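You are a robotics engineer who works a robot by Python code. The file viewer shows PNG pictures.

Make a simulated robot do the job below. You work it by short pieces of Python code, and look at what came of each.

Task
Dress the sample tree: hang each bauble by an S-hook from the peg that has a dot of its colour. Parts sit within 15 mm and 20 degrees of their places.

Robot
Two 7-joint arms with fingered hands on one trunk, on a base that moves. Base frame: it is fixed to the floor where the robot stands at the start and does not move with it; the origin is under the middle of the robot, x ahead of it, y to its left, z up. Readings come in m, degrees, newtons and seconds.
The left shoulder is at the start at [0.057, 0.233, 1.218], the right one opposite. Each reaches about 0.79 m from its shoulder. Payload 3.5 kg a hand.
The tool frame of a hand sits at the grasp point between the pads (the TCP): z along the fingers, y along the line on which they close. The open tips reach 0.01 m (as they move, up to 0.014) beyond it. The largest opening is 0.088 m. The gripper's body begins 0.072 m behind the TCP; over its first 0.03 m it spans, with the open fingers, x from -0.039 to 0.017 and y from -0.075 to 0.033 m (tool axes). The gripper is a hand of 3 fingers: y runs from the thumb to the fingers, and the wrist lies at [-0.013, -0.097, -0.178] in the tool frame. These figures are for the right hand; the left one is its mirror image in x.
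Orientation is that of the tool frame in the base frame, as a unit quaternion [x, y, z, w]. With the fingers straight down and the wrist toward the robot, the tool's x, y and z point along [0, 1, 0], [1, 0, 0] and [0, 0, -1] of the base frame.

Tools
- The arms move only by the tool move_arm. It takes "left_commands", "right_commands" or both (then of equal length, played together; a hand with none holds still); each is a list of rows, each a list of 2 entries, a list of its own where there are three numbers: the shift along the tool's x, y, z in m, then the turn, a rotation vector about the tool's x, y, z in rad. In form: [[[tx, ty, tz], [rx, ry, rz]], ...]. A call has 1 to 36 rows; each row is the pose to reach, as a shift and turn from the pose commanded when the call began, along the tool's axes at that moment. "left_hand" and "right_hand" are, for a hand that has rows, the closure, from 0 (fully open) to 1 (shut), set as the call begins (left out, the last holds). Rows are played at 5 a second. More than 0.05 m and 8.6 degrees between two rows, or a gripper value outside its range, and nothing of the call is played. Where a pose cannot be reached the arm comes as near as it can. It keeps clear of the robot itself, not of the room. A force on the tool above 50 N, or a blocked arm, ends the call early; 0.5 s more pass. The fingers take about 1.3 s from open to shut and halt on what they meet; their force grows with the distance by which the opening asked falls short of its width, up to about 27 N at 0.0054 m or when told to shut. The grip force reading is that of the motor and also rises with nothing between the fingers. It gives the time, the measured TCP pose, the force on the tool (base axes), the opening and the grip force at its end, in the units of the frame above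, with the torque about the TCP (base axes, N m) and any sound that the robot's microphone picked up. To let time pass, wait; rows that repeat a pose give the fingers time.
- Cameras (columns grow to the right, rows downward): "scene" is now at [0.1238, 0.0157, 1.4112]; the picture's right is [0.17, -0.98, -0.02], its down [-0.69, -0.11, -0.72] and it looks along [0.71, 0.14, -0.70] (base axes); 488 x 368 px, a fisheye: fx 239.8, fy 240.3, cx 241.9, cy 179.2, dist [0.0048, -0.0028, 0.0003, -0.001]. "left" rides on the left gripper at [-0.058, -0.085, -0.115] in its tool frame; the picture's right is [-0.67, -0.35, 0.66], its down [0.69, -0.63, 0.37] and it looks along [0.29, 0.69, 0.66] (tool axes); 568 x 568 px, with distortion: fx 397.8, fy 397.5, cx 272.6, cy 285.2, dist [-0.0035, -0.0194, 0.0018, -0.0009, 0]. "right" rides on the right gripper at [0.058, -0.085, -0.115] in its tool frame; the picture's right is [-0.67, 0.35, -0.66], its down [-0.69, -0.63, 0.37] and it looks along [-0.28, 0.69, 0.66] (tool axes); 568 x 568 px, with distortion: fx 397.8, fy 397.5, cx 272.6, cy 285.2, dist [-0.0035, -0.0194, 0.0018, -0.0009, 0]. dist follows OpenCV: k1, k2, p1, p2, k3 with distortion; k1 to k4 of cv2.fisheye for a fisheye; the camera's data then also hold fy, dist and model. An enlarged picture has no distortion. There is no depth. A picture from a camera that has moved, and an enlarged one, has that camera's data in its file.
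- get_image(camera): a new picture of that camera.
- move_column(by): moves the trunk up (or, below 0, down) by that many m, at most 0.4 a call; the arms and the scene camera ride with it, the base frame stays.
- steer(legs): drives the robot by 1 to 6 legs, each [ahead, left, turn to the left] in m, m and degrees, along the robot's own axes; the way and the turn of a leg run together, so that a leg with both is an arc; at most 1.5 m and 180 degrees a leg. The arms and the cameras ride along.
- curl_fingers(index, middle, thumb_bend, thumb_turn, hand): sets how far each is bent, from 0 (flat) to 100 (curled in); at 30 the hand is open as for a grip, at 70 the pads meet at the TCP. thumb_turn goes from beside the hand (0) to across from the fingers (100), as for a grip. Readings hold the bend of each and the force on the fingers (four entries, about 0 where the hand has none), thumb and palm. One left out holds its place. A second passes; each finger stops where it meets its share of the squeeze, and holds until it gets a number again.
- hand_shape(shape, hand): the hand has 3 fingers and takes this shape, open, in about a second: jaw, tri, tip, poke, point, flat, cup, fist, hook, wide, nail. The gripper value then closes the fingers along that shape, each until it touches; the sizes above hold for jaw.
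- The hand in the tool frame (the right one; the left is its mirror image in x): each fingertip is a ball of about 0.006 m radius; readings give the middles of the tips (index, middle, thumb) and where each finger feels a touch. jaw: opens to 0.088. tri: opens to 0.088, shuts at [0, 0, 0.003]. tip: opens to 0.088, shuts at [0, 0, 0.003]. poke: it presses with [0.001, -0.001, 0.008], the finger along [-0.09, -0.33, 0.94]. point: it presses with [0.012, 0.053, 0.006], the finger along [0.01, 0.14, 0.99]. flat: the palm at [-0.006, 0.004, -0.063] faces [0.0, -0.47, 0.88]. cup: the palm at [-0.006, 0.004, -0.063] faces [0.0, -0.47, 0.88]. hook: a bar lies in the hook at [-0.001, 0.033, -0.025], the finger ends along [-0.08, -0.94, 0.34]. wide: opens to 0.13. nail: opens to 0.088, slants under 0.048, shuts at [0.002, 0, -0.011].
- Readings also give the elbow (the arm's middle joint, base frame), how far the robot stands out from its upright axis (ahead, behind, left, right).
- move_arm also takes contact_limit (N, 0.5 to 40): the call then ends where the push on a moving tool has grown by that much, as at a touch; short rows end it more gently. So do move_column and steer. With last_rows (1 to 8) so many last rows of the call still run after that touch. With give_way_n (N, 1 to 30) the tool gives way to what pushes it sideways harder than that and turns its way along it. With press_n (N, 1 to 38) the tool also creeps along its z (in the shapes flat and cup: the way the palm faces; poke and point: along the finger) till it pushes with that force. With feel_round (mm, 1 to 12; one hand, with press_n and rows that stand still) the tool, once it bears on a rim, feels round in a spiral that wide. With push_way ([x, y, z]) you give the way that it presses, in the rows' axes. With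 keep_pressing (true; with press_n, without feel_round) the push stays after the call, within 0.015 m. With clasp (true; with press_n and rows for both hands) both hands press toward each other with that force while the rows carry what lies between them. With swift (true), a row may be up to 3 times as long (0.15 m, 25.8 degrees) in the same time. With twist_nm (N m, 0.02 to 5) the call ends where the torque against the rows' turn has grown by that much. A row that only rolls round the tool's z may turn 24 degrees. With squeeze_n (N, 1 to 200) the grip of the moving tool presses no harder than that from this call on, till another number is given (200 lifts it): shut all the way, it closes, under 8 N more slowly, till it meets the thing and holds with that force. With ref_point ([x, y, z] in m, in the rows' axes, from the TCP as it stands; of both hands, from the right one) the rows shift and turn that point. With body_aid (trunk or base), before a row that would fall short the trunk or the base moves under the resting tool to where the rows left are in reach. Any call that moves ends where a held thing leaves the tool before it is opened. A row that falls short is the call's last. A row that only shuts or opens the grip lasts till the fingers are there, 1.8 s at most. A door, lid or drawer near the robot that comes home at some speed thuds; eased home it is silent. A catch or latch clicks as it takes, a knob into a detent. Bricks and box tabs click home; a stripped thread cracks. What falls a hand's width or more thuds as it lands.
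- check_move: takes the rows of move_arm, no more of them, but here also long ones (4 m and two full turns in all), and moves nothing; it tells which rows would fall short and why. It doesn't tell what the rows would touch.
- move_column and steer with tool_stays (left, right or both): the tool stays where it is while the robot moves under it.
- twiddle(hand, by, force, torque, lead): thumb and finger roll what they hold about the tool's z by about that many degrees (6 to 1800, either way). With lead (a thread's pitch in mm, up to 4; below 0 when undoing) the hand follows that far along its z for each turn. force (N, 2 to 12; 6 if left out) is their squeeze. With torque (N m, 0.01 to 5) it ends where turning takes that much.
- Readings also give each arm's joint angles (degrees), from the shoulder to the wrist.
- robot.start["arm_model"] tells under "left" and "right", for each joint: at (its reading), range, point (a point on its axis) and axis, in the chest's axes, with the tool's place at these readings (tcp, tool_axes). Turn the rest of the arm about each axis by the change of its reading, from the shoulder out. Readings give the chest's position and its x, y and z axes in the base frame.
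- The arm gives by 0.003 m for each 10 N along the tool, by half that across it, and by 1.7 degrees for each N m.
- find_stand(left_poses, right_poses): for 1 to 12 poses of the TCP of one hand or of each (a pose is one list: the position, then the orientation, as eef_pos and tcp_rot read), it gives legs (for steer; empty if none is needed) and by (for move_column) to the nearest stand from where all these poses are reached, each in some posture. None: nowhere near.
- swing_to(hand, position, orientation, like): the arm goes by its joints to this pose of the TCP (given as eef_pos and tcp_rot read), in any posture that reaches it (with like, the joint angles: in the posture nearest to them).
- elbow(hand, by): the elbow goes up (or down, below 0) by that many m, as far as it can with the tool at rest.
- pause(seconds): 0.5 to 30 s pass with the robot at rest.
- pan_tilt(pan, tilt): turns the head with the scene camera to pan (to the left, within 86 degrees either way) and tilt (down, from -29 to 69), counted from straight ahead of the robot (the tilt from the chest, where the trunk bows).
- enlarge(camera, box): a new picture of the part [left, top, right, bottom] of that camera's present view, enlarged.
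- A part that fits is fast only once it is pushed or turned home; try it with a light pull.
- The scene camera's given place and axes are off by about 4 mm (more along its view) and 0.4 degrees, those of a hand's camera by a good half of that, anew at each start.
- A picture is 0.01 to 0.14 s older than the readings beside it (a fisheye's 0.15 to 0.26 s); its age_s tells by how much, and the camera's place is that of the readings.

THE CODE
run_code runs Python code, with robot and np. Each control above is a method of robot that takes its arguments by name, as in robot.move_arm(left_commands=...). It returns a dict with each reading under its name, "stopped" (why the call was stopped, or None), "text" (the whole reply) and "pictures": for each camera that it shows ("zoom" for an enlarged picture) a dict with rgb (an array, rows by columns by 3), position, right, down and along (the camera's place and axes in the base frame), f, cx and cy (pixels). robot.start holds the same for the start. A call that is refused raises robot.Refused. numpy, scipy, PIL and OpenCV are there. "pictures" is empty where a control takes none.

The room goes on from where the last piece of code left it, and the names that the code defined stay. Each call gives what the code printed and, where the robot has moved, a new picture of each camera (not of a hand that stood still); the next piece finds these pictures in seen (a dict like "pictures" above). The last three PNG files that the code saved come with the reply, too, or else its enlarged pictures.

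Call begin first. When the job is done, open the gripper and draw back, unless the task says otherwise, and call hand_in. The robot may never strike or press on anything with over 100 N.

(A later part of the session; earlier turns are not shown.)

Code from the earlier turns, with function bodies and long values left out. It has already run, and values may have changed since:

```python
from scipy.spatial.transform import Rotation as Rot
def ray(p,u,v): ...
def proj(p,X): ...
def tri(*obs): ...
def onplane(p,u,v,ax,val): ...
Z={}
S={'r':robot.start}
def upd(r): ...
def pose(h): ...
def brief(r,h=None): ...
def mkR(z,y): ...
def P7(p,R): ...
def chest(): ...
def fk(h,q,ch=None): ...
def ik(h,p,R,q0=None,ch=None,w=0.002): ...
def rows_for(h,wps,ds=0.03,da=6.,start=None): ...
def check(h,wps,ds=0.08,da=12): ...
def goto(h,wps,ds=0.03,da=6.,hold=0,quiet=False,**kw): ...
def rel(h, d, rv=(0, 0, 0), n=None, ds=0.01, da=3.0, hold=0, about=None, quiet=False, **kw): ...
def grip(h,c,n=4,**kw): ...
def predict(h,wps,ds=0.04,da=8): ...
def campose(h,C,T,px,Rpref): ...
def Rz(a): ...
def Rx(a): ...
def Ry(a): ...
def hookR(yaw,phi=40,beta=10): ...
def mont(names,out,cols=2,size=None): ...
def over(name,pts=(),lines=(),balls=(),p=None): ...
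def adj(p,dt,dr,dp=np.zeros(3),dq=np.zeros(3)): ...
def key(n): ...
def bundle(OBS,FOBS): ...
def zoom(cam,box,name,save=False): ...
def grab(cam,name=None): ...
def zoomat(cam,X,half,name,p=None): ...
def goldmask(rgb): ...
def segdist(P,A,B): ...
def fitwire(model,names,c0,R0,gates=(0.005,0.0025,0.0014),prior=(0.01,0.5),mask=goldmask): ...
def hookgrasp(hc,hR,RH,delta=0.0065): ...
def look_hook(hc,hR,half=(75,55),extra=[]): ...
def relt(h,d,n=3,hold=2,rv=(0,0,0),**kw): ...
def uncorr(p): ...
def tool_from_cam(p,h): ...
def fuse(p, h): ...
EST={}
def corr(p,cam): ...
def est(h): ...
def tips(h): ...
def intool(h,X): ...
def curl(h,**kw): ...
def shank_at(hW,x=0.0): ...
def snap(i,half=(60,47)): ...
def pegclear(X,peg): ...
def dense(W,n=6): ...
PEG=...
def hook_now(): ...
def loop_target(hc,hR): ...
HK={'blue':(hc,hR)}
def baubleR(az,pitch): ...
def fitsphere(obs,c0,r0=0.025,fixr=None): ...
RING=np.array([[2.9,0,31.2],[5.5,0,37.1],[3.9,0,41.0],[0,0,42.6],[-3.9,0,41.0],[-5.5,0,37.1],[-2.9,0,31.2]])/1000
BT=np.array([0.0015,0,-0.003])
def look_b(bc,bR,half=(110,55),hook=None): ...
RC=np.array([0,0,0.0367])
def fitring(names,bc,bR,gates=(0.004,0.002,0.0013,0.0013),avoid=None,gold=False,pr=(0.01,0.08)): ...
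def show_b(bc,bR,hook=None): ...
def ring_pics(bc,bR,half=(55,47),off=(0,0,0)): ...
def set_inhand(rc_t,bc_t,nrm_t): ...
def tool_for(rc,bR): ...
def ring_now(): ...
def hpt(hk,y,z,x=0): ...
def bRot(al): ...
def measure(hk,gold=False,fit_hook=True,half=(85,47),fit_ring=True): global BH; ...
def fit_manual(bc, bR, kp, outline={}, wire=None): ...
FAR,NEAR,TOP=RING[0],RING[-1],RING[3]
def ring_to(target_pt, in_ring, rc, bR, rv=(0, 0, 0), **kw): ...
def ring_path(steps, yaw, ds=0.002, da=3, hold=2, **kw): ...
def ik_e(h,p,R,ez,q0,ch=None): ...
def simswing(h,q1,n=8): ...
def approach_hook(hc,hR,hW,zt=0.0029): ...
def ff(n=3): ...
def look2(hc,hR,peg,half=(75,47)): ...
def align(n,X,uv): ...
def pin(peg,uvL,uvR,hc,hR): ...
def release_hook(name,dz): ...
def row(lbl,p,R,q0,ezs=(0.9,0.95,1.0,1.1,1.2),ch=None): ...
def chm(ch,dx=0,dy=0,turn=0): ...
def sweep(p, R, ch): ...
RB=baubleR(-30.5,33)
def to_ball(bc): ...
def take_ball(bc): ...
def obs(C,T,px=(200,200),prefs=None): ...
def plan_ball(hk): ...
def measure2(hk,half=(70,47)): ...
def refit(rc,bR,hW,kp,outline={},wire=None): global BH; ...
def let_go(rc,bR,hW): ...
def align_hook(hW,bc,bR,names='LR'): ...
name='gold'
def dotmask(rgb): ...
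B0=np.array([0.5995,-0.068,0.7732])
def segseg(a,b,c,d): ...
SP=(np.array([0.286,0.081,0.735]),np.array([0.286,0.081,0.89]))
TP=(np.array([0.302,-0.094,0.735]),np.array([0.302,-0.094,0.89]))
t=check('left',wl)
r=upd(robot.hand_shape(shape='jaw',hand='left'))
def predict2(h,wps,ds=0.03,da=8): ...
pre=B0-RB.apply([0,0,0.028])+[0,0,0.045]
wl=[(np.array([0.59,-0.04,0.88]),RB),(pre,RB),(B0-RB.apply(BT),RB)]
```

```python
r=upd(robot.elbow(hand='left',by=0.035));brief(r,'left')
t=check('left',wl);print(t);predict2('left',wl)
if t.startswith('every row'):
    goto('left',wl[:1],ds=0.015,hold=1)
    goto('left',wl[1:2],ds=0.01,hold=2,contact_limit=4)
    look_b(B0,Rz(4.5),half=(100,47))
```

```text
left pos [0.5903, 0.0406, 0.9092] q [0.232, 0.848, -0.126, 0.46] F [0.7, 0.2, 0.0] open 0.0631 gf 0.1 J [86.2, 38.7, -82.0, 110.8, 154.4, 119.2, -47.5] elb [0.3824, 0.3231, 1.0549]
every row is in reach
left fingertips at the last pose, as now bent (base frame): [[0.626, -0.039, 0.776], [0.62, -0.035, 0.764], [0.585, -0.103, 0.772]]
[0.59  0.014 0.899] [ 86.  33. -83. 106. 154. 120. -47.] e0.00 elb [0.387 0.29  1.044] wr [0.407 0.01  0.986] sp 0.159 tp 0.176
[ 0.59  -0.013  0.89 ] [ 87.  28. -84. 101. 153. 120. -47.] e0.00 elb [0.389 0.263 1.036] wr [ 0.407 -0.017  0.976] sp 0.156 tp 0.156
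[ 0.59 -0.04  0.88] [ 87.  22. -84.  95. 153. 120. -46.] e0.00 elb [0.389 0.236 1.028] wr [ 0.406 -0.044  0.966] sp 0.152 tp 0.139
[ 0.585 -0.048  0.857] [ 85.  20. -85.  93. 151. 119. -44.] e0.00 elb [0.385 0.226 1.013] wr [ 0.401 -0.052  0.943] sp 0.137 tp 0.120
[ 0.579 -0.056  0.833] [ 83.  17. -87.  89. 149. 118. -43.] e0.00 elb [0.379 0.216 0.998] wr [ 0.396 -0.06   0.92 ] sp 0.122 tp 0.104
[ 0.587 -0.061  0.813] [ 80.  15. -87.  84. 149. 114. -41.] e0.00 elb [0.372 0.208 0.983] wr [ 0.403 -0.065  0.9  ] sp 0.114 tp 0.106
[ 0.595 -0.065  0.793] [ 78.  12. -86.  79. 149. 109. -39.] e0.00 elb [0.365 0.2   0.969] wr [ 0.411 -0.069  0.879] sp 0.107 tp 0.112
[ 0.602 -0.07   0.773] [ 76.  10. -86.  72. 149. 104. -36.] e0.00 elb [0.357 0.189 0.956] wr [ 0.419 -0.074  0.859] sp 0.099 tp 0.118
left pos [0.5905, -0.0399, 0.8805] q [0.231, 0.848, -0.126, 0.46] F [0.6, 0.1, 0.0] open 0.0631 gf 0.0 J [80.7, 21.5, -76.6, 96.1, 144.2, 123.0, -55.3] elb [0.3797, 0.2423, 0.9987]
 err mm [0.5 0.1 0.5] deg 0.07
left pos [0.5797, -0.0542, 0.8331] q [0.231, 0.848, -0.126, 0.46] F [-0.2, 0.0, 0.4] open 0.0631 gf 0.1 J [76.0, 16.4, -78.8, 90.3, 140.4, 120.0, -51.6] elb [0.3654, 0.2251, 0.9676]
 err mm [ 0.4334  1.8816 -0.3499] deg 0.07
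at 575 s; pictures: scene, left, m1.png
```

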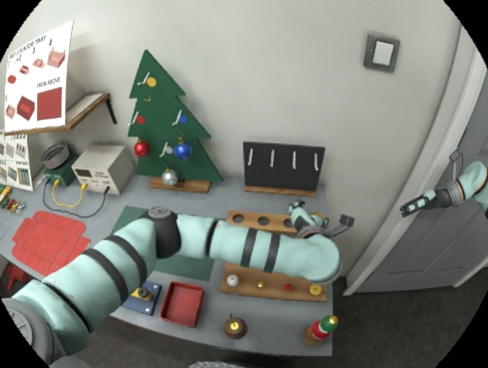

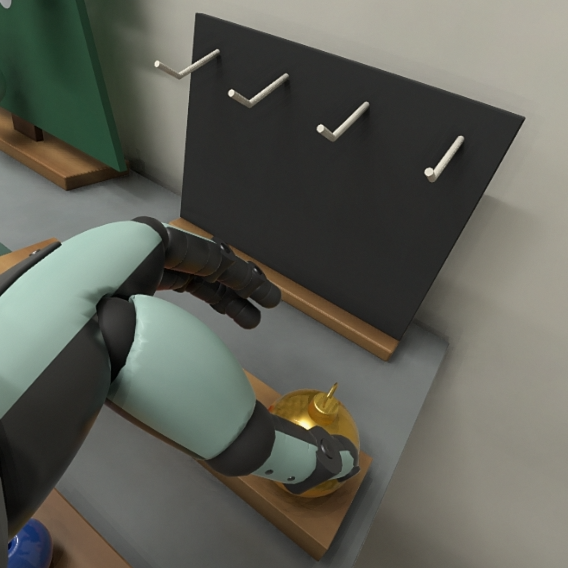

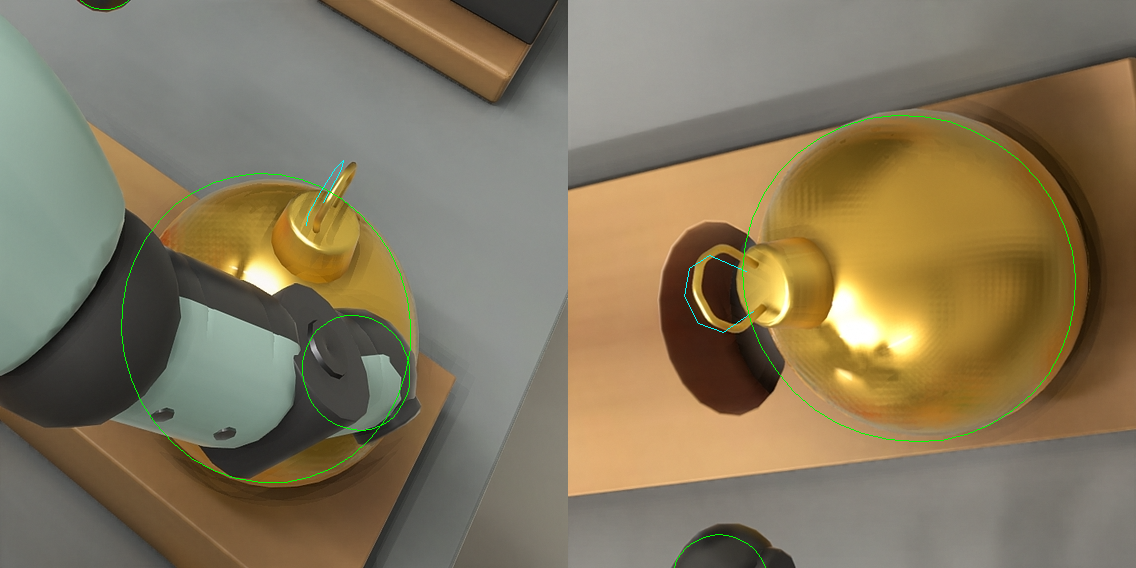

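```python
uL=proj(Z['L'],B0)+[9,4];uR=proj(Z['R'],B0)+[11,-6]
def tri2(obs_):
    A=np.zeros((3,3));b=np.zeros(3)
    for n,(u,v) in obs_:
        o,d=ray(Z[n],u,v);M=np.eye(3)-np.outer(d,d);A+=M;b+=M@o
    return np.linalg.solve(A,b)
bc=tri2([('L',uL),('R',uR)]);print(bc,(bc-B0)*1000, proj(Z['L'],bc)-uL, proj(Z['R'],bc)-uR)
r=upd(robot.elbow(hand='left',by=0.03));brief(r,'left')
to_ball(bc)
```

```text
[ 0.6004 -0.0696  0.7724] [ 0.9162 -1.5683 -0.7716] [-0.0963  0.9681] [-0.8546 -0.65  ]
left pos [0.5799, -0.0558, 0.8348] q [0.232, 0.847, -0.127, 0.462] F [0.0, -0.2, -0.2] open 0.0631 gf 0.0 J [83.0, 17.2, -86.7, 90.3, 148.8, 118.8, -42.9] elb [0.3755, 0.2194, 0.9983]
left pos [0.603, -0.0707, 0.7699] q [0.228, 0.849, -0.122, 0.46] F [-1.0, 0.7, 2.2] open 0.0628 gf 0.1 J [71.9, 8.6, -80.1, 72.4, 143.2, 104.8, -41.7] elb [0.3447, 0.1919, 0.9374]
[ 0.2315  0.1228 -3.1427]
at 579 s; pictures: scene, left, m1.png
```

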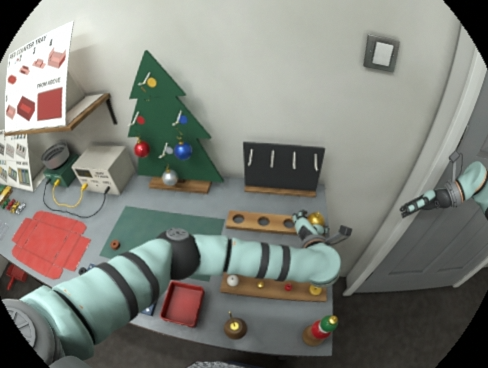

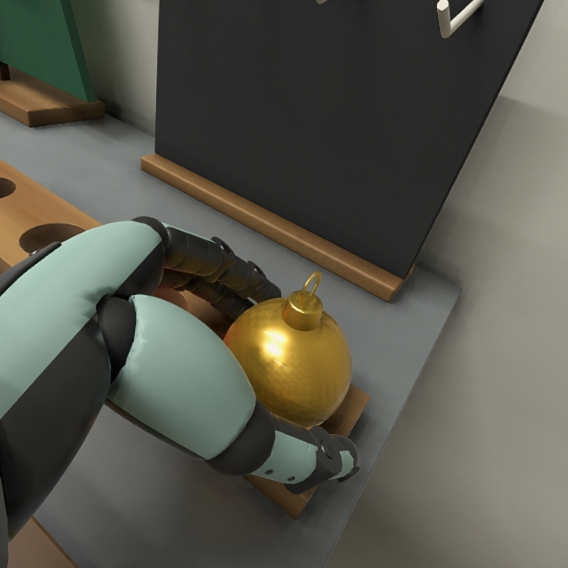

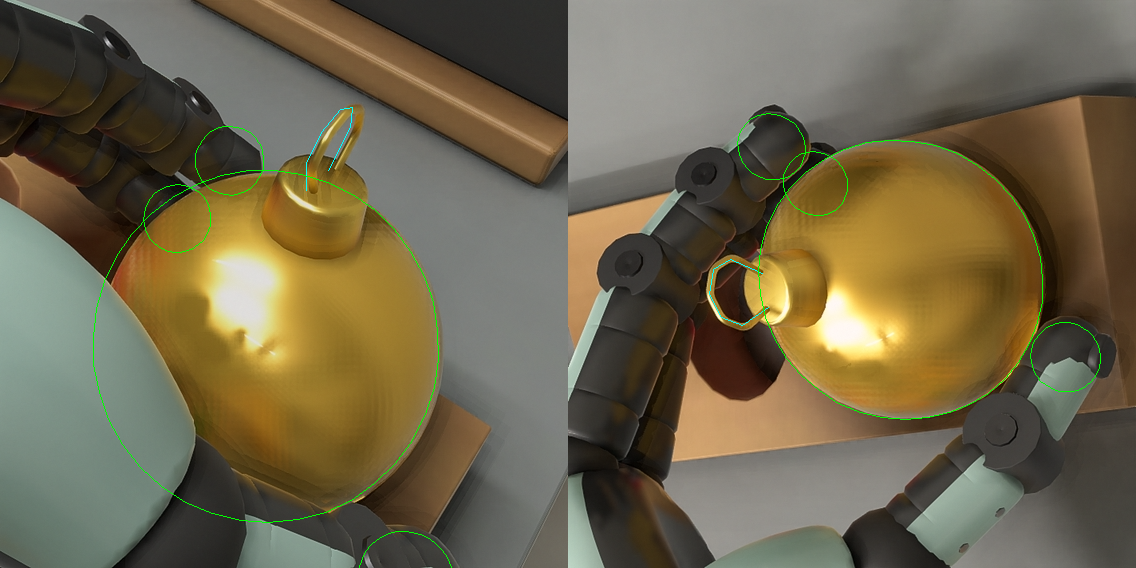

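```python
r=upd(robot.pause(seconds=1));print(r['left_mean force'],r['left_finger forces'],r['left_moment'],[l for l in r['text'].split('\n') if 'touch' in l or 'sound' in l])
rel('left',[0.0005,-0.0003,0.0012],n=2,hold=3)
r=upd(robot.pause(seconds=1));print(r['left_mean force'],r['left_finger forces'])
est('left');print(intool('left',bc)*1000)
```

```text
[0.19, 0.85, 2.36] [0.0, 2.8, 0.0, 0.0, 0.1, 0.0] [0.14, -0.02, 0.05] ['left_touch: [-, [0.0119, 0.0376, 0.0101], -]']
left pos [0.6027, -0.0704, 0.7713] q [0.228, 0.849, -0.123, 0.461] F [1.1, 0.7, 0.5] open 0.0624 gf 0.0 J [72.0, 8.6, -80.0, 72.3, 143.4, 104.6, -41.7] elb [0.3455, 0.1916, 0.9366]
[-0.23, 0.38, 1.09] [0.0, 0.8, 0.0, 0.0, 0.1, 0.1]
[ 1.1896  0.5091 -3.114 ]
at 582 s; pictures: scene
```

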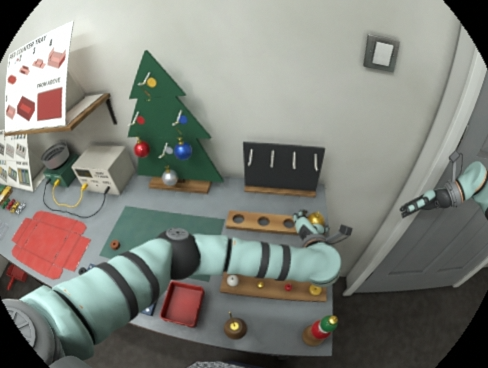

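```python
rel('left',[0,0,0.001],n=2,hold=3)
r=upd(robot.pause(seconds=0.6));print(r['left_mean force'],r['left_finger forces'])
est('left');print(intool('left',bc)*1000)
if r['left_finger forces'][1]<0.35:
    bc=take_ball(bc)
```

```text
left pos [0.6035, -0.0713, 0.7742] q [0.228, 0.849, -0.124, 0.46] F [0.5, 0.8, -0.8] open 0.0632 gf 0.1 J [72.1, 8.7, -79.9, 72.5, 143.4, 104.8, -41.9] elb [0.3455, 0.1916, 0.9366]
[0.24, -0.12, 0.36] [0.0, 0.0, 0.1, 0.0, 0.1, 0.0]
[ 2.9431  0.9672 -2.1922]
left open 0.0439 gf 3.9 ff [1.9, 1.6, 0.1, 0.0, 3.5, 0.1] tips [[-0.0056, 0.0271, 0.0041], [0.0089, 0.0271, 0.0041], [-0.0006, -0.0293, 0.0023]] bend [50.0, 51.0, 51.0, 100.0] None
['left_touch: [[-0.0046, 0.0238, 0.0025], [0.0083, 0.0225, 0.0023], [-0.0001, -0.0251, 0.002]]']
left pos [0.604, -0.0718, 0.8041] q [0.228, 0.849, -0.124, 0.46] F [-0.1, -1.1, 0.1] open 0.0439 gf 3.9 J [74.6, 10.8, -78.6, 77.5, 143.7, 109.4, -45.9] elb [0.3531, 0.2004, 0.9517]
[1.8, 1.7, 0.0, 0.0, 3.6, 0.0] 0.0439
at 589 s; pictures: scene, left, m1.png
```

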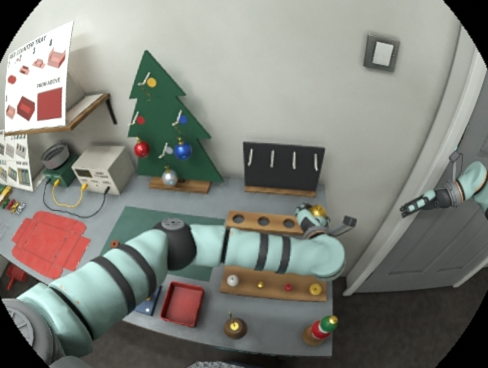

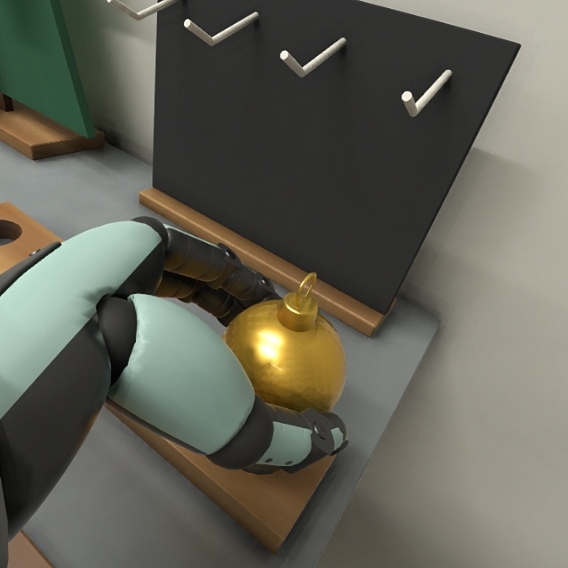

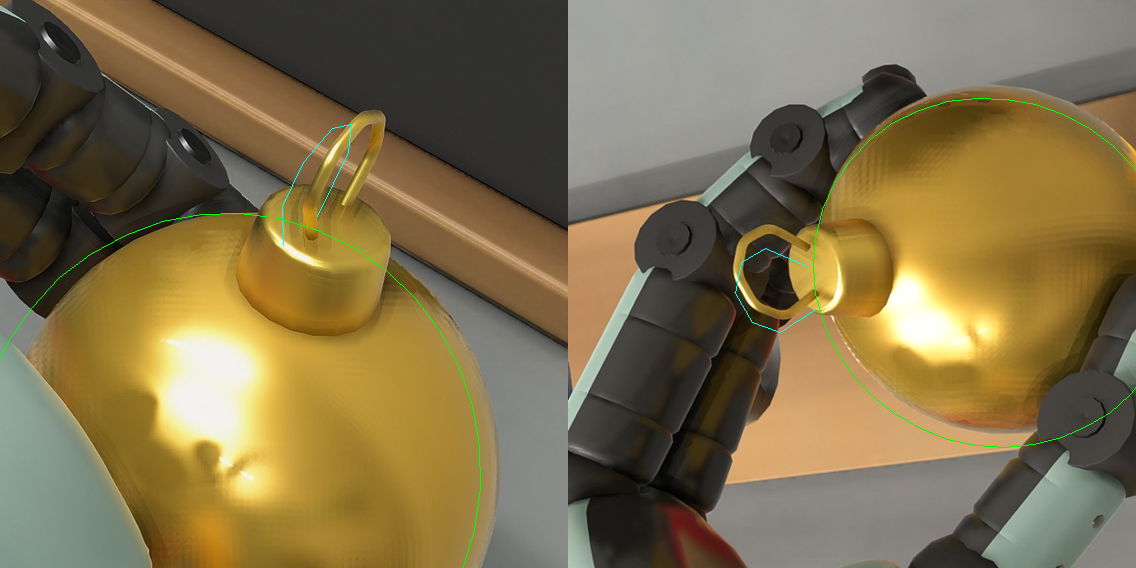

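```python
print(NEAR,FAR,RING*1000,RC)
bc,bR=fit_manual(bc,Rz(4.5),[('L',NEAR,312,238),('L',FAR,345,204),('R',NEAR,245,300),('R',FAR,241,249)],
 outline={'L':[(497,470),(465,340),(420,282),(200,217),(110,255),(490,545)],'R':[(420,86),(330,112),(285,365),(400,428),(520,118),(265,205)]},
 wire={'L':[(318,190),(340,145),(360,120),(380,116),(377,147),(360,180)],'R':[(170,265),(178,240),(200,228),(222,234),(178,300),(210,316)]})
show_b(bc,bR)
rc=bc+bR.apply(RC);BH=(intool('left',rc),EST['left'][1].inv()*bR);print(BH[0]*1000,intool('left',bc)*1000)
```

```text
[-0.0029  0.      0.0312] [0.0029 0.     0.0312] [[ 2.9  0.  31.2]
 [ 5.5  0.  37.1]
 [ 3.9  0.  41. ]
 [ 0.   0.  42.6]
 [-3.9  0.  41. ]
 [-5.5  0.  37.1]
 [-2.9  0.  31.2]] [0.     0.     0.0367]
ball [ 0.6003 -0.0703  0.8041] zyx [ 3.1  1.7 -0.4] res [-0.3 -0.5  0.1  1.9  0.7 -3.5 -0.3  0.  -0.8 -0.1  0.   0.2  0.1 -0.1  0.8  0.2  0.6 -1.6 -0.2 -2.2  0.9  0.1  0.5  0.5  0.1  0.1  0.8  0.1  1.2  2.9  1.
  1. ]
[-29.5933   0.6487 -22.8054] [ 1.555  -0.1189 -3.4125]
at 589 s; pictures: m1.png
```

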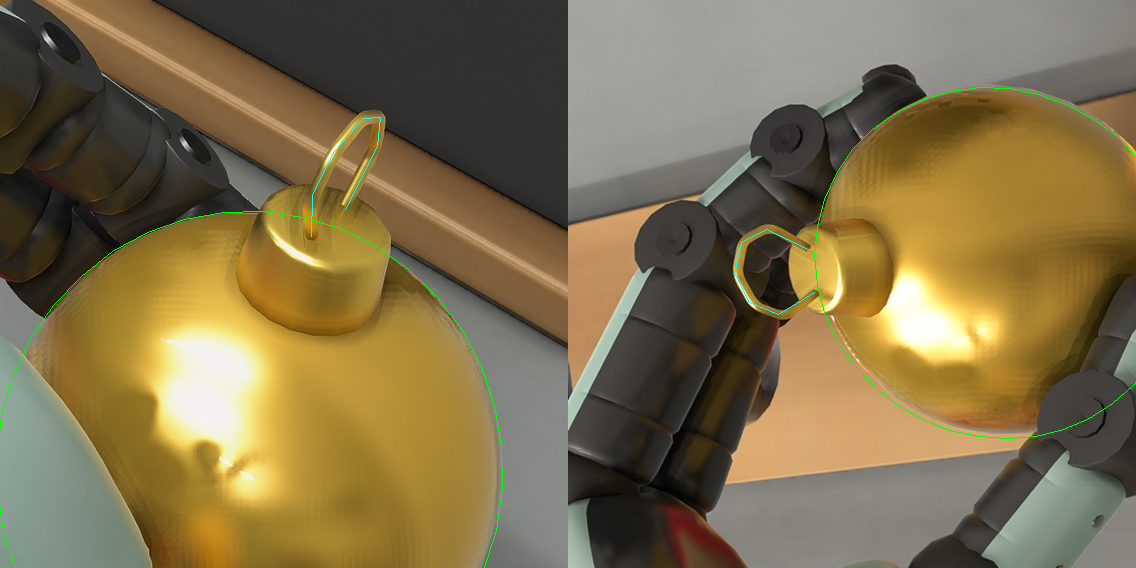

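```python
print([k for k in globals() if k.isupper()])
p,R=pose('left')
wl=[(np.array([0.598,-0.06,0.835]),RB),(np.array([0.585,0.03,0.865]),RB),(np.array([0.585,0.14,0.865]),RB),(np.array([0.56,0.26,0.85]),RB)]
print(check('left',wl));predict2('left',wl)
for k in ('RK','RACK','RP'):
    if k in globals(): print(k,globals()[k])
```

```text
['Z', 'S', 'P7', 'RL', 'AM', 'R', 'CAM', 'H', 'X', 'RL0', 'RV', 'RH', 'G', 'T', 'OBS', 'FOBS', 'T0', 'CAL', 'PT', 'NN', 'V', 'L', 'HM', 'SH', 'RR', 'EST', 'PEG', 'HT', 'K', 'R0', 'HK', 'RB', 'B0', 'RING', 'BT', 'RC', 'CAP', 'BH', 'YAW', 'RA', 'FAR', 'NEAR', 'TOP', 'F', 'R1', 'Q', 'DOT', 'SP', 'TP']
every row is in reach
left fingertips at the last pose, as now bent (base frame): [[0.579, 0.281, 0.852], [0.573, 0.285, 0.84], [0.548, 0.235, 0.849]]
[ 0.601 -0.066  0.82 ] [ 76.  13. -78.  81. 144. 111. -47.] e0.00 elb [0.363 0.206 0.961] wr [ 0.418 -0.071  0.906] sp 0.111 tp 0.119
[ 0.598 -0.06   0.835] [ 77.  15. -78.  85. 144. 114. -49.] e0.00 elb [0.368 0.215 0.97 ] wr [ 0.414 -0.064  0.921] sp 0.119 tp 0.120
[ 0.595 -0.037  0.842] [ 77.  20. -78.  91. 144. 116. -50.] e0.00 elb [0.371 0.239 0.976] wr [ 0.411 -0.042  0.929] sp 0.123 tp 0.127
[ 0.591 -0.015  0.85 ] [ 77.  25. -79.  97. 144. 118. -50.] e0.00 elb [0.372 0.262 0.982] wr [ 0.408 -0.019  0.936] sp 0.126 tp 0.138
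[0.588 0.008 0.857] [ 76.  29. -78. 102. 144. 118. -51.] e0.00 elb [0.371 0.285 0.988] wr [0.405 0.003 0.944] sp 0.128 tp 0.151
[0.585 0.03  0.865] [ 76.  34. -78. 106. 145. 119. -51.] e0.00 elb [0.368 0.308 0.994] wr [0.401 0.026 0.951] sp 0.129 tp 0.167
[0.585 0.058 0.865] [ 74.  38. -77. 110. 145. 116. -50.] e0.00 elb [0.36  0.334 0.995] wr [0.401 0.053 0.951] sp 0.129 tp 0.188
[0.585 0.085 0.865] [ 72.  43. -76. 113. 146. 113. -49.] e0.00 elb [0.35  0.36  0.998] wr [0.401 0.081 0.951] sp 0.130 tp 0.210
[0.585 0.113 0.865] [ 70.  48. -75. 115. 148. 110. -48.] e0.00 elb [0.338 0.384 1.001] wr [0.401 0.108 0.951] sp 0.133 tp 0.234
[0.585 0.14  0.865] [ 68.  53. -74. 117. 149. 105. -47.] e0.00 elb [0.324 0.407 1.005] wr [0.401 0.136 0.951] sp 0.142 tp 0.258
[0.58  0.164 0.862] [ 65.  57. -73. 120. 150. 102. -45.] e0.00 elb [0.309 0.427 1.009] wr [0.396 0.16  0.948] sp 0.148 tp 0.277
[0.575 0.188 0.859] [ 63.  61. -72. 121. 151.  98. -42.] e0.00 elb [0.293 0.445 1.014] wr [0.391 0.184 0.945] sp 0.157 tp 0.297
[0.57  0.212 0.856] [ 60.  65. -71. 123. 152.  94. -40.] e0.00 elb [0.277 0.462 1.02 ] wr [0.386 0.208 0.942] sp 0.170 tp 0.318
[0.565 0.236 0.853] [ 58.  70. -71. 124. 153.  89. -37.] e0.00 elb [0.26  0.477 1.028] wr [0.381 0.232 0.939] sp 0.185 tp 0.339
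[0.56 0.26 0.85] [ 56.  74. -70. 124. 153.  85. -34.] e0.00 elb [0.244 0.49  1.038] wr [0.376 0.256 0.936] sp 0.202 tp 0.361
at 589 s; pictures: scene
```

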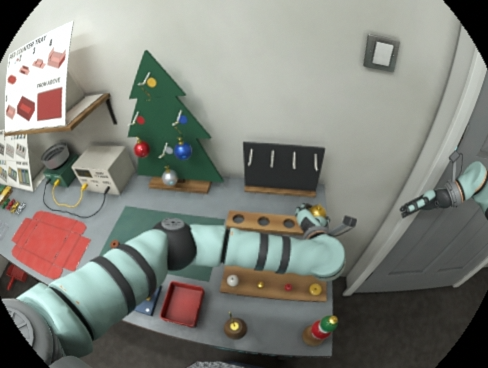

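```python
r=goto('left',wl,ds=0.015,hold=1)
print(r['left_finger forces'],r['left_opening'])
if not r['stopped']:
    r=upd(robot.move_column(by=0.10,contact_limit=10));brief(r,'left');brief(r,'right');print(r['chest position'],r['left_finger forces'],r['left_opening'])
```

```text
left pos [0.5601, 0.2606, 0.849] q [0.231, 0.848, -0.126, 0.46] F [0.3, -0.4, 0.5] open 0.0436 gf 3.7 J [51.5, 72.9, -64.6, 124.6, 153.6, 84.9, -37.6] elb [0.2355, 0.4919, 1.0248]
 err mm [ 0.1  0.6 -1. ] deg 0.07
[1.8, 1.7, 0.1, 0.0, 3.2, 0.0] 0.0436
left pos [0.5607, 0.2617, 0.9493] q [0.231, 0.848, -0.126, 0.459] F [0.3, 0.1, -0.9] open 0.0429 gf 3.9 J [35.7, 60.6, -48.9, 114.9, 155.7, 78.7, -50.4] elb [0.187, 0.4742, 1.0724]
right pos [0.5455, -0.2656, 1.0237] q [0.666, 0.341, 0.01, -0.664] F [0.7, -0.1, 0.6] open 0.0076 gf 0.1 J [65.7, 57.9, -57.4, 50.3, -78.9, 105.2, -164.9] elb [0.2803, -0.4307, 1.1587]
[-0.0011, -0.0014, 1.201] [2.3, 1.3, 0.0, 0.0, 3.4, 0.0] 0.0429
at 602 s; pictures: scene, right, left
```

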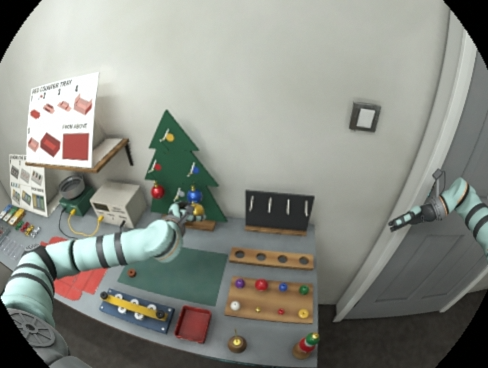

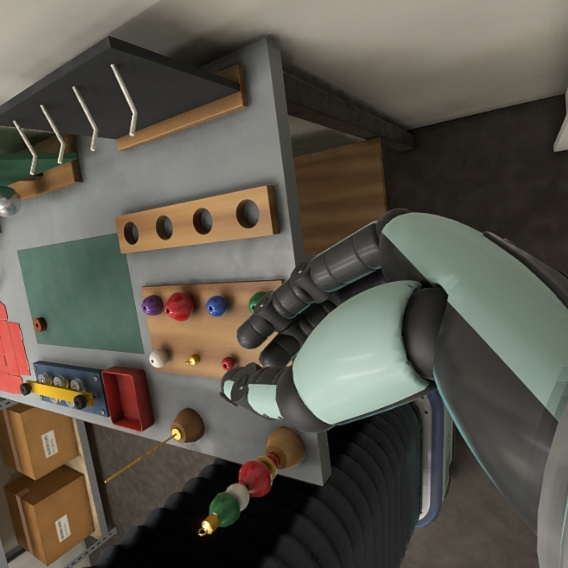

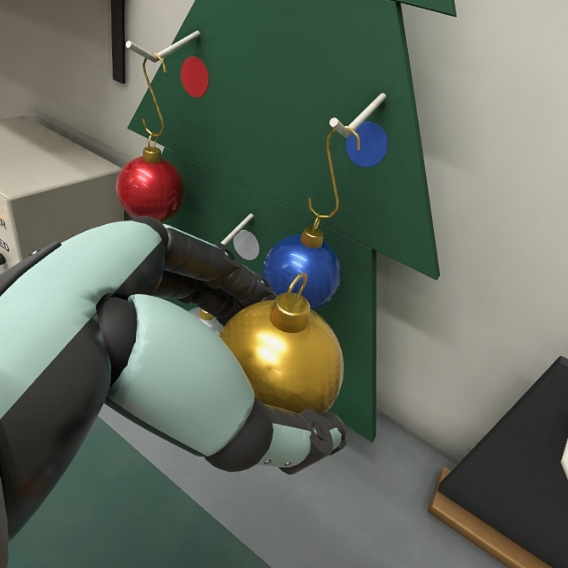

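```python
hk=(HK[name][0],Rz(25.1)*Rx(0.5))
q0=np.array(S['r']['left_joint angles'],float)
def handpts(p,R):
    # rough hand skeleton in the tool frame (left hand), ball grip
    L=[[-0.0056,0.027,0.004],[0.009,0.027,0.004],[-0.0006,-0.029,0.002],[-0.006,0.040,-0.018],[0.009,0.040,-0.018],[0,-0.042,-0.02],[-0.006,0.043,-0.04],[0.009,0.043,-0.04],[0,-0.045,-0.045],[-0.006,0.03,-0.065],[0.009,0.03,-0.065]]
    return p+R.apply(L)
def pegdist(P,nm):
    G=PEG[nm];t=np.linspace(0,1,15)[:,None];Q=np.r_[G[0]+(G[1]-G[0])*t,G[1]+(G[2]-G[1])*t]
    return np.linalg.norm(P[:,None]-Q[None],axis=2).min()
for YAW in (20,24,28,32):
    tipw,pA,RA,rest=plan_ball(hk)
    print('YAW',YAW)
    for p,R in rest:
        b=p+R.apply(BH[0])-(R*BH[1]).apply(RC)
        P=handpts(p,R)
        print('  ',p.round(4),'sweep',sweep(p,R,None),'hand-red %.3f hand-blue %.3f ball-red %.3f ball-blue %.3f'%(pegdist(P,'red'),pegdist(P,'blue'),pegdist(b[None],'red')-0.025,pegdist(b[None],'blue')-0.025),'maxx %.3f ball x %.3f'%(P[:,0].max(),b[0]),'wr',(p+R.apply([0.013,-0.097,-0.178])).round(3))
```

```text
YAW 20
   [0.6331 0.4236 1.0725] sweep (np.float64(0.98), np.float64(1.1)) hand-red 0.054 hand-blue 0.093 ball-red 0.034 ball-blue 0.103 maxx 0.648 ball x 0.630 wr [0.477 0.309 1.133]
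   [0.6379 0.4104 1.0584] sweep (np.float64(0.98), np.float64(1.1)) hand-red 0.053 hand-blue 0.074 ball-red 0.030 ball-blue 0.085 maxx 0.653 ball x 0.635 wr [0.482 0.295 1.118]
   [0.646  0.3903 1.042 ] sweep (np.float64(0.98), np.float64(1.1)) hand-red 0.038 hand-blue 0.050 ball-red 0.037 ball-blue 0.062 maxx 0.659 ball x 0.642 wr [0.48  0.302 1.119]
   [0.6508 0.3771 1.036 ] sweep (np.float64(0.98), np.float64(1.04)) hand-red 0.035 hand-blue 0.043 ball-red 0.047 ball-blue 0.047 maxx 0.663 ball x 0.647 wr [0.474 0.317 1.117]
YAW 24
   [0.6305 0.4228 1.0725] sweep (np.float64(0.98), np.float64(1.1)) hand-red 0.055 hand-blue 0.091 ball-red 0.034 ball-blue 0.102 maxx 0.644 ball x 0.627 wr [0.482 0.297 1.133]
   [0.6362 0.4099 1.0584] sweep (np.float64(0.98), np.float64(1.1)) hand-red 0.052 hand-blue 0.072 ball-red 0.030 ball-blue 0.085 maxx 0.650 ball x 0.633 wr [0.488 0.284 1.118]
   [0.6452 0.3902 1.042 ] sweep (np.float64(0.98), np.float64(1.1)) hand-red 0.039 hand-blue 0.048 ball-red 0.037 ball-blue 0.061 maxx 0.657 ball x 0.642 wr [0.486 0.29  1.119]
   [0.6509 0.3774 1.036 ] sweep (np.float64(0.98), np.float64(1.07)) hand-red 0.034 hand-blue 0.041 ball-red 0.047 ball-blue 0.047 maxx 0.661 ball x 0.647 wr [0.479 0.305 1.117]
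YAW 28
   [0.6279 0.4218 1.0725] sweep (np.float64(0.98), np.float64(1.1)) hand-red 0.056 hand-blue 0.089 ball-red 0.034 ball-blue 0.101 maxx 0.640 ball x 0.625 wr [0.489 0.286 1.133]
   [0.6345 0.4093 1.0584] sweep (np.float64(0.98), np.float64(1.1)) hand-red 0.051 hand-blue 0.070 ball-red 0.030 ball-blue 0.084 maxx 0.647 ball x 0.631 wr [0.496 0.274 1.118]
   [0.6443 0.39   1.042 ] sweep (np.float64(0.98), np.float64(1.1)) hand-red 0.039 hand-blue 0.047 ball-red 0.037 ball-blue 0.061 maxx 0.654 ball x 0.641 wr [0.492 0.279 1.119]
   [0.6509 0.3776 1.036 ] sweep (np.float64(0.98), np.float64(1.1)) hand-red 0.034 hand-blue 0.040 ball-red 0.047 ball-blue 0.047 maxx 0.660 ball x 0.647 wr [0.485 0.294 1.117]
YAW 32
   [0.6254 0.4207 1.0725] sweep (np.float64(0.98), np.float64(1.1)) hand-red 0.057 hand-blue 0.087 ball-red 0.035 ball-blue 0.100 maxx 0.637 ball x 0.622 wr [0.496 0.276 1.133]
   [0.6329 0.4087 1.0584] sweep (np.float64(0.98), np.float64(1.1)) hand-red 0.050 hand-blue 0.068 ball-red 0.030 ball-blue 0.083 maxx 0.644 ball x 0.630 wr [0.504 0.264 1.118]
   [0.6435 0.3898 1.042 ] sweep (np.float64(0.98), np.float64(1.1)) hand-red 0.039 hand-blue 0.045 ball-red 0.038 ball-blue 0.060 maxx 0.652 ball x 0.640 wr [0.5   0.268 1.119]
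   [0.6509 0.3779 1.036 ] sweep (np.float64(0.98), np.float64(1.1)) hand-red 0.034 hand-blue 0.039 ball-red 0.047 ball-blue 0.047 maxx 0.658 ball x 0.647 wr [0.491 0.283 1.117]
at 602 s; pictures: none, as the robot has not moved
```

```python
YAW=27
tipw,pA,RA,rest=plan_ball(hk)
p,R=pose('left')
Rm=Rot.from_rotvec((RA*R.inv()).as_rotvec()*0.6)*R
wl=[(np.array([0.55,0.35,1.05]),Rm),(pA+[-0.05,0,0],RA)]
t=check('left',wl+rest,ds=0.04,da=8);print(t);predict2('left',wl+rest)
if t.startswith('every row'):
    r=goto('left',wl,ds=0.015,da=3.5,hold=1);print(r['left_finger forces'],r['left_opening'])
    obs([0.55,-0.04,1.16],tipw,px=(190,210))
```

```text
every row is in reach
left fingertips at the last pose, as now bent (base frame): [[0.659, 0.403, 1.04], [0.652, 0.404, 1.028], [0.65, 0.348, 1.035]]
[0.559 0.279 0.969] [ 39.  63. -50. 116. 156.  86. -56.] e0.00 elb [0.195 0.478 1.093] wr [0.378 0.258 1.059] sp 0.262 tp 0.398
[0.556 0.297 0.99 ] [ 42.  66. -51. 118. 156.  93. -62.] e0.00 elb [0.201 0.483 1.112] wr [0.379 0.259 1.08 ] sp 0.277 tp 0.409
[0.554 0.315 1.01 ] [ 46.  68. -53. 119. 155. 101. -68.] e0.00 elb [0.206 0.486 1.131] wr [0.381 0.26  1.1  ] sp 0.292 tp 0.419
[0.552 0.332 1.03 ] [ 50.  71. -54. 120. 154. 107. -75.] e0.00 elb [0.21  0.488 1.149] wr [0.383 0.262 1.118] sp 0.306 tp 0.430
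[0.55 0.35 1.05] [ 54.  73. -56. 120. 153. 113. -81.] e0.00 elb [0.213 0.49  1.166] wr [0.387 0.264 1.134] sp 0.321 tp 0.441
[0.56  0.374 1.058] [ 57.  73. -59. 116. 151. 116. -86.] e0.00 elb [0.218 0.487 1.174] wr [0.403 0.271 1.135] sp 0.332 tp 0.451
[0.569 0.398 1.065] [ 59.  73. -62. 112. 148. 118. -92.] e0.00 elb [0.224 0.484 1.179] wr [0.42  0.279 1.135] sp 0.342 tp 0.462
[0.579 0.422 1.073] [ 62.  72. -64. 107. 145. 119. -96.] e0.00 elb [0.23  0.481 1.183] wr [0.438 0.289 1.133] sp 0.354 tp 0.473
[0.604 0.422 1.073] [ 63.  69. -63. 101. 147. 115. -96.] e0.00 elb [0.243 0.469 1.176] wr [0.463 0.289 1.133] sp 0.365 tp 0.481
[0.629 0.422 1.073] [ 64.  65. -63.  94. 148. 111. -96.] e0.00 elb [0.257 0.456 1.169] wr [0.488 0.289 1.133] sp 0.378 tp 0.490
[0.635 0.409 1.058] [ 64.  62. -64.  92. 147. 111. -95.] e0.00 elb [0.266 0.446 1.16 ] wr [0.494 0.276 1.119] sp 0.365 tp 0.476
[0.638 0.403 1.053] [ 62.  61. -60.  92. 149. 109. -89.] e0.00 elb [0.263 0.447 1.152] wr [0.493 0.278 1.12 ] sp 0.366 tp 0.477
[0.641 0.397 1.047] [ 60.  60. -57.  92. 151. 106. -83.] e0.00 elb [0.26  0.447 1.143] wr [0.492 0.279 1.12 ] sp 0.366 tp 0.478
[0.645 0.39  1.042] [ 57.  60. -53.  92. 153. 103. -77.] e0.00 elb [0.257 0.447 1.134] wr [0.491 0.282 1.119] sp 0.365 tp 0.479
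[0.647 0.386 1.04 ] [ 55.  59. -49.  93. 156.  99. -71.] e0.00 elb [0.252 0.449 1.125] wr [0.489 0.287 1.12 ] sp 0.366 tp 0.482
[0.649 0.382 1.038] [ 52.  58. -45.  93. 158.  96. -65.] e0.00 elb [0.247 0.45  1.116] wr [0.486 0.292 1.119] sp 0.366 tp 0.485
[0.651 0.378 1.036] [ 49.  58. -42.  93. 160.  92. -60.] e0.00 elb [0.241 0.451 1.106] wr [0.484 0.297 1.117] sp 0.365 tp 0.487
left pos [0.5788, 0.4228, 1.0733] q [0.211, 0.896, 0.273, 0.278] F [0.5, -0.8, -0.3] open 0.0428 gf 4.4 J [61.0, 72.3, -62.7, 108.4, 144.2, 120.4, -97.8] elb [0.2246, 0.4831, 1.1829]
 err mm [0.2666 0.702  0.7951] deg 0.11
[1.9, 1.6, 0.0, 0.0, 3.4, 0.1] 0.0428
roll 0
right pos [0.5538, 0.0955, 1.084] q [-0.398, -0.611, -0.277, 0.626] F [-0.4, -0.7, -0.2] open 0.0076 gf 0.1 J [62.5, 17.2, -32.8, 60.2, -82.0, 63.1, -171.5] elb [0.3252, -0.2561, 1.0681]
 err mm [1.9014 1.9418 1.2826] deg 0.42
at 611 s; pictures: scene, right, left
```

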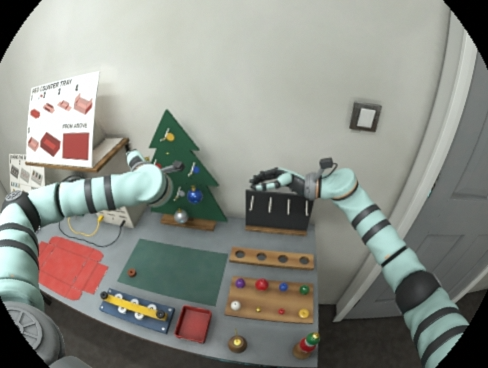

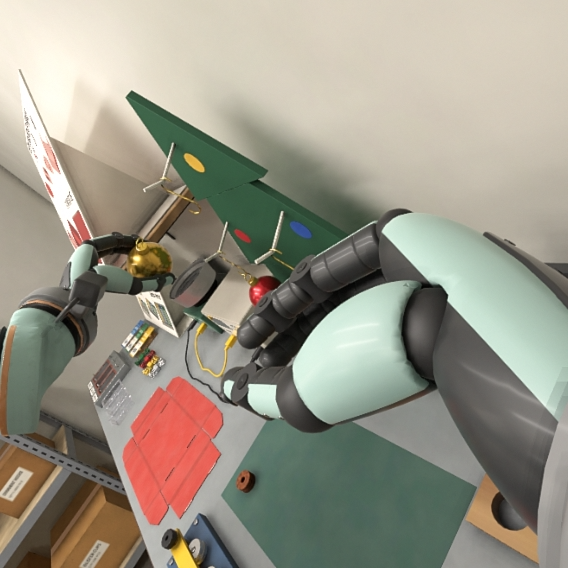

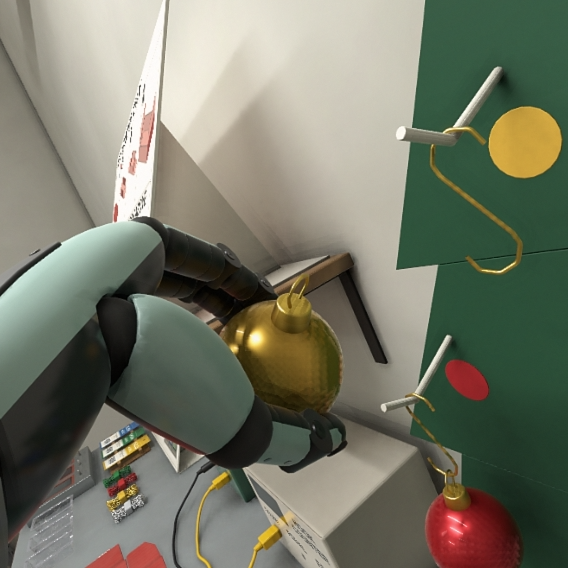

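```python
r=goto('left',(pA+[-0.012,0,0],RA),ds=0.008,hold=2);print(r['left_finger forces'],r['left_opening'])
rc,bR,hW=measure2(hk,half=(85,47))
```

```text
left pos [0.6151, 0.4201, 1.0741] q [0.212, 0.896, 0.274, 0.279] F [0.7, -0.1, -0.4] open 0.0422 gf 3.3 J [63.6, 67.1, -62.5, 99.1, 146.5, 114.8, -97.4] elb [0.249, 0.4655, 1.174]
 err mm [-1.4334 -1.998   1.5951] deg 0.21
[1.8, 1.4, 0.0, 0.0, 3.2, 0.0] 0.0422
L shift mm [ 1.1 -0.6  0.5] 1500
R shift mm [-0.4 -0.  -0.7] 1500
wire in ring frame [[11.9, -36.0, 1.5], [12.1, -29.9, -1.1], [12.2, -23.5, 1.5]]
at 613 s; pictures: scene, left, m1.png
```

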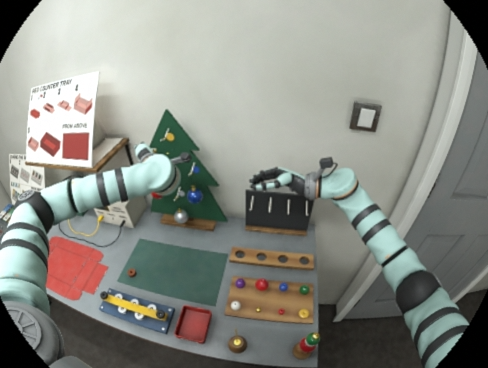

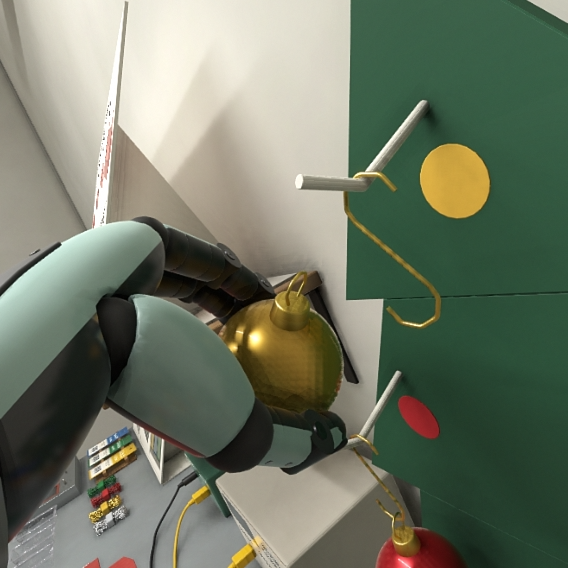

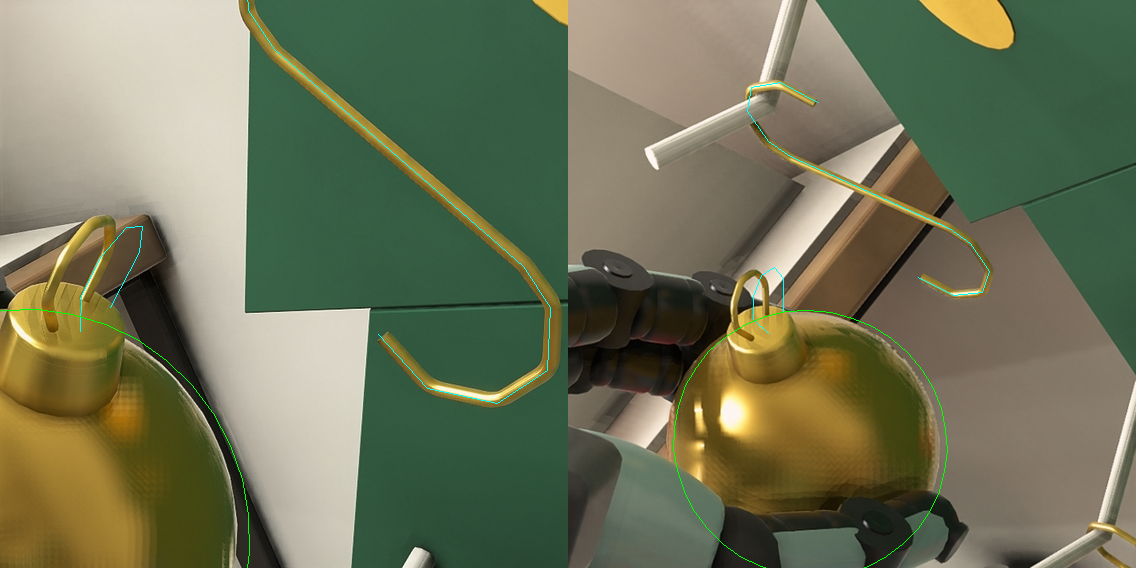

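```python
from PIL import Image
def crop2(cl,cr,w=80,fn='m2'):
    ims=[]
    for n,c in (('L',cl),('R',cr)):
        im=Image.fromarray(Z[n]['rgb']).crop((c[0]-w,c[1]-w,c[0]+w,c[1]+w)).resize((560,560),Image.BICUBIC);ims.append(np.array(im))
    Image.fromarray(np.concatenate(ims,1)).save(fn+'.png')
rc,bR=refit(rc,bR,hW,[('L',NEAR,52,329),('L',FAR,85,299),('R',NEAR,184,338),('R',FAR,198,317)],
 {'L':[(150,363),(200,430),(228,500),(236,550)],'R':[(232,311),(300,327),(350,375),(371,440),(362,485),(100,430),(112,385),(140,345)]},
 {'L':[(52,300),(58,270),(75,240),(92,221),(110,222),(108,252),(96,277)],'R':[(167,320),(167,298),(174,280),(186,272),(197,281),(199,300)]})
show_b(rc-bR.apply(RC),bR,hW)
crop2((80,280),(185,305))
```

```text
ball [0.6118 0.4198 1.0768] zyx [25.3 -1.  43.3] res [-0.1 -0.8 -0.5  1.3  0.  -0.2  0.8 -1.  -1.2 -1.9 -0.8  0.5  0.4  1.3  0.9  0.6 -0.8 -0.5 -0.4  0.3  1.   0.   0.4  0.3  0.1  0.3  0.2  0.4  0.2  0.   0.1
  0.   0.4]
in hand [-28.017    1.7861 -25.2584] [ 2.2682  0.6909 -4.5583] wire in ring frame [[14.1, -38.5, -0.1], [14.1, -32.3, -2.5], [14.3, -26.0, 0.2]]
at 613 s; pictures: m1.png, m2.png
```

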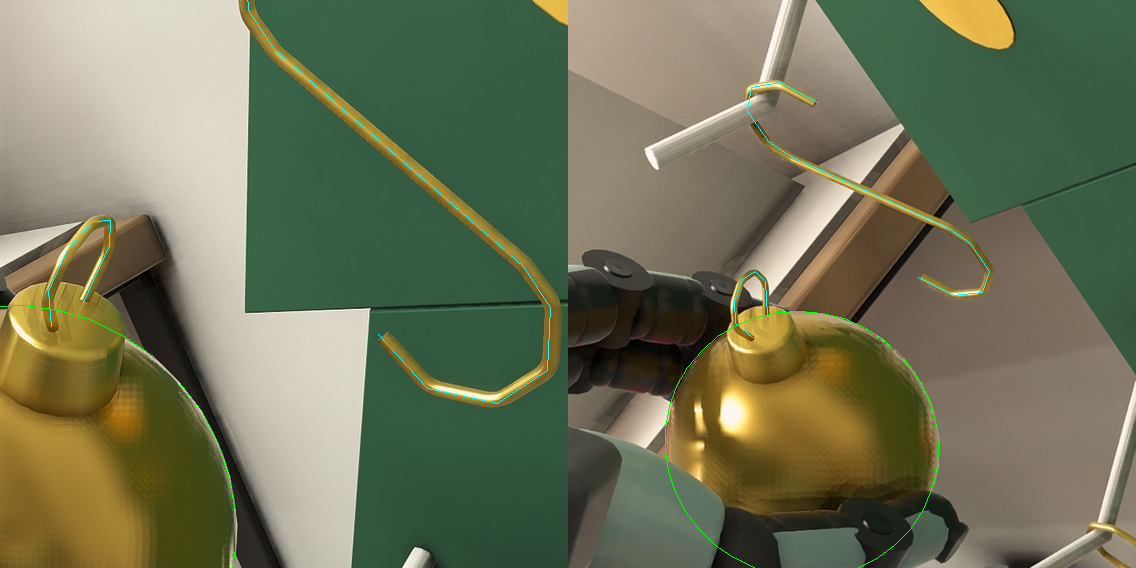

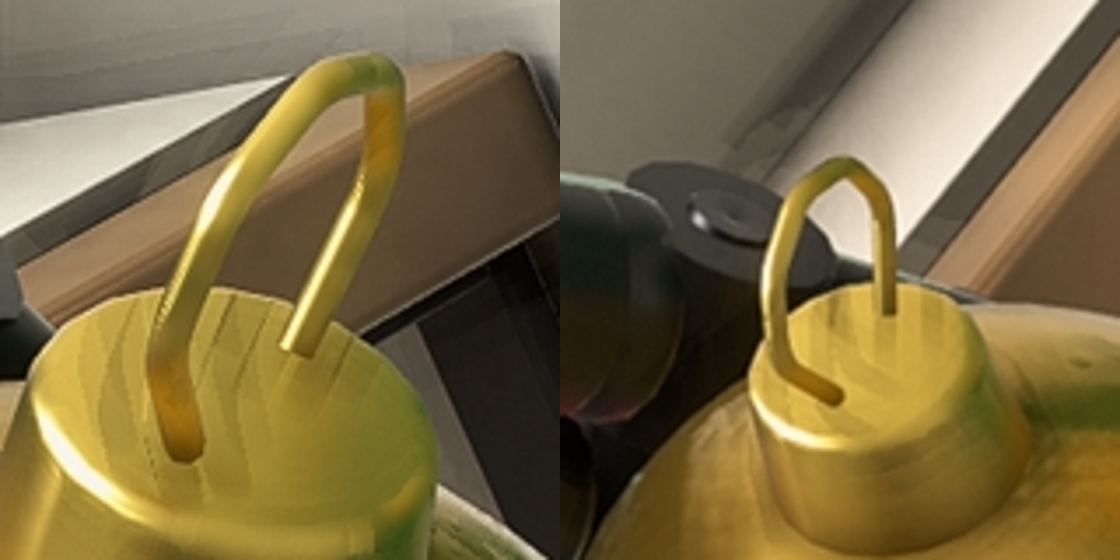

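```python
r=ring_to(hW[-1],[0,-9,1.5],rc,bR,ds=0.003,hold=2);print(r['left_finger forces'],r['left_opening'])
rc,bR,hW=measure2(hk,half=(70,47))
```

```text
left pos [0.6331, 0.4163, 1.0615] q [0.212, 0.896, 0.274, 0.279] F [-0.4, 0.1, -0.5] open 0.0422 gf 3.7 J [63.5, 63.2, -62.4, 93.5, 146.3, 111.7, -96.2] elb [0.2625, 0.4542, 1.1608]
[1.9, 1.4, 0.0, 0.0, 3.2, 0.1] 0.0422
L shift mm [ 1.3 -0.2  1.3] 1500
R shift mm [-0.4  0.  -0.5] 1500
wire in ring frame [[-0.8, -21.6, 1.4], [-0.8, -15.4, -0.9], [-0.7, -9.1, 1.8]]
at 615 s; pictures: scene, left, m1.png
```

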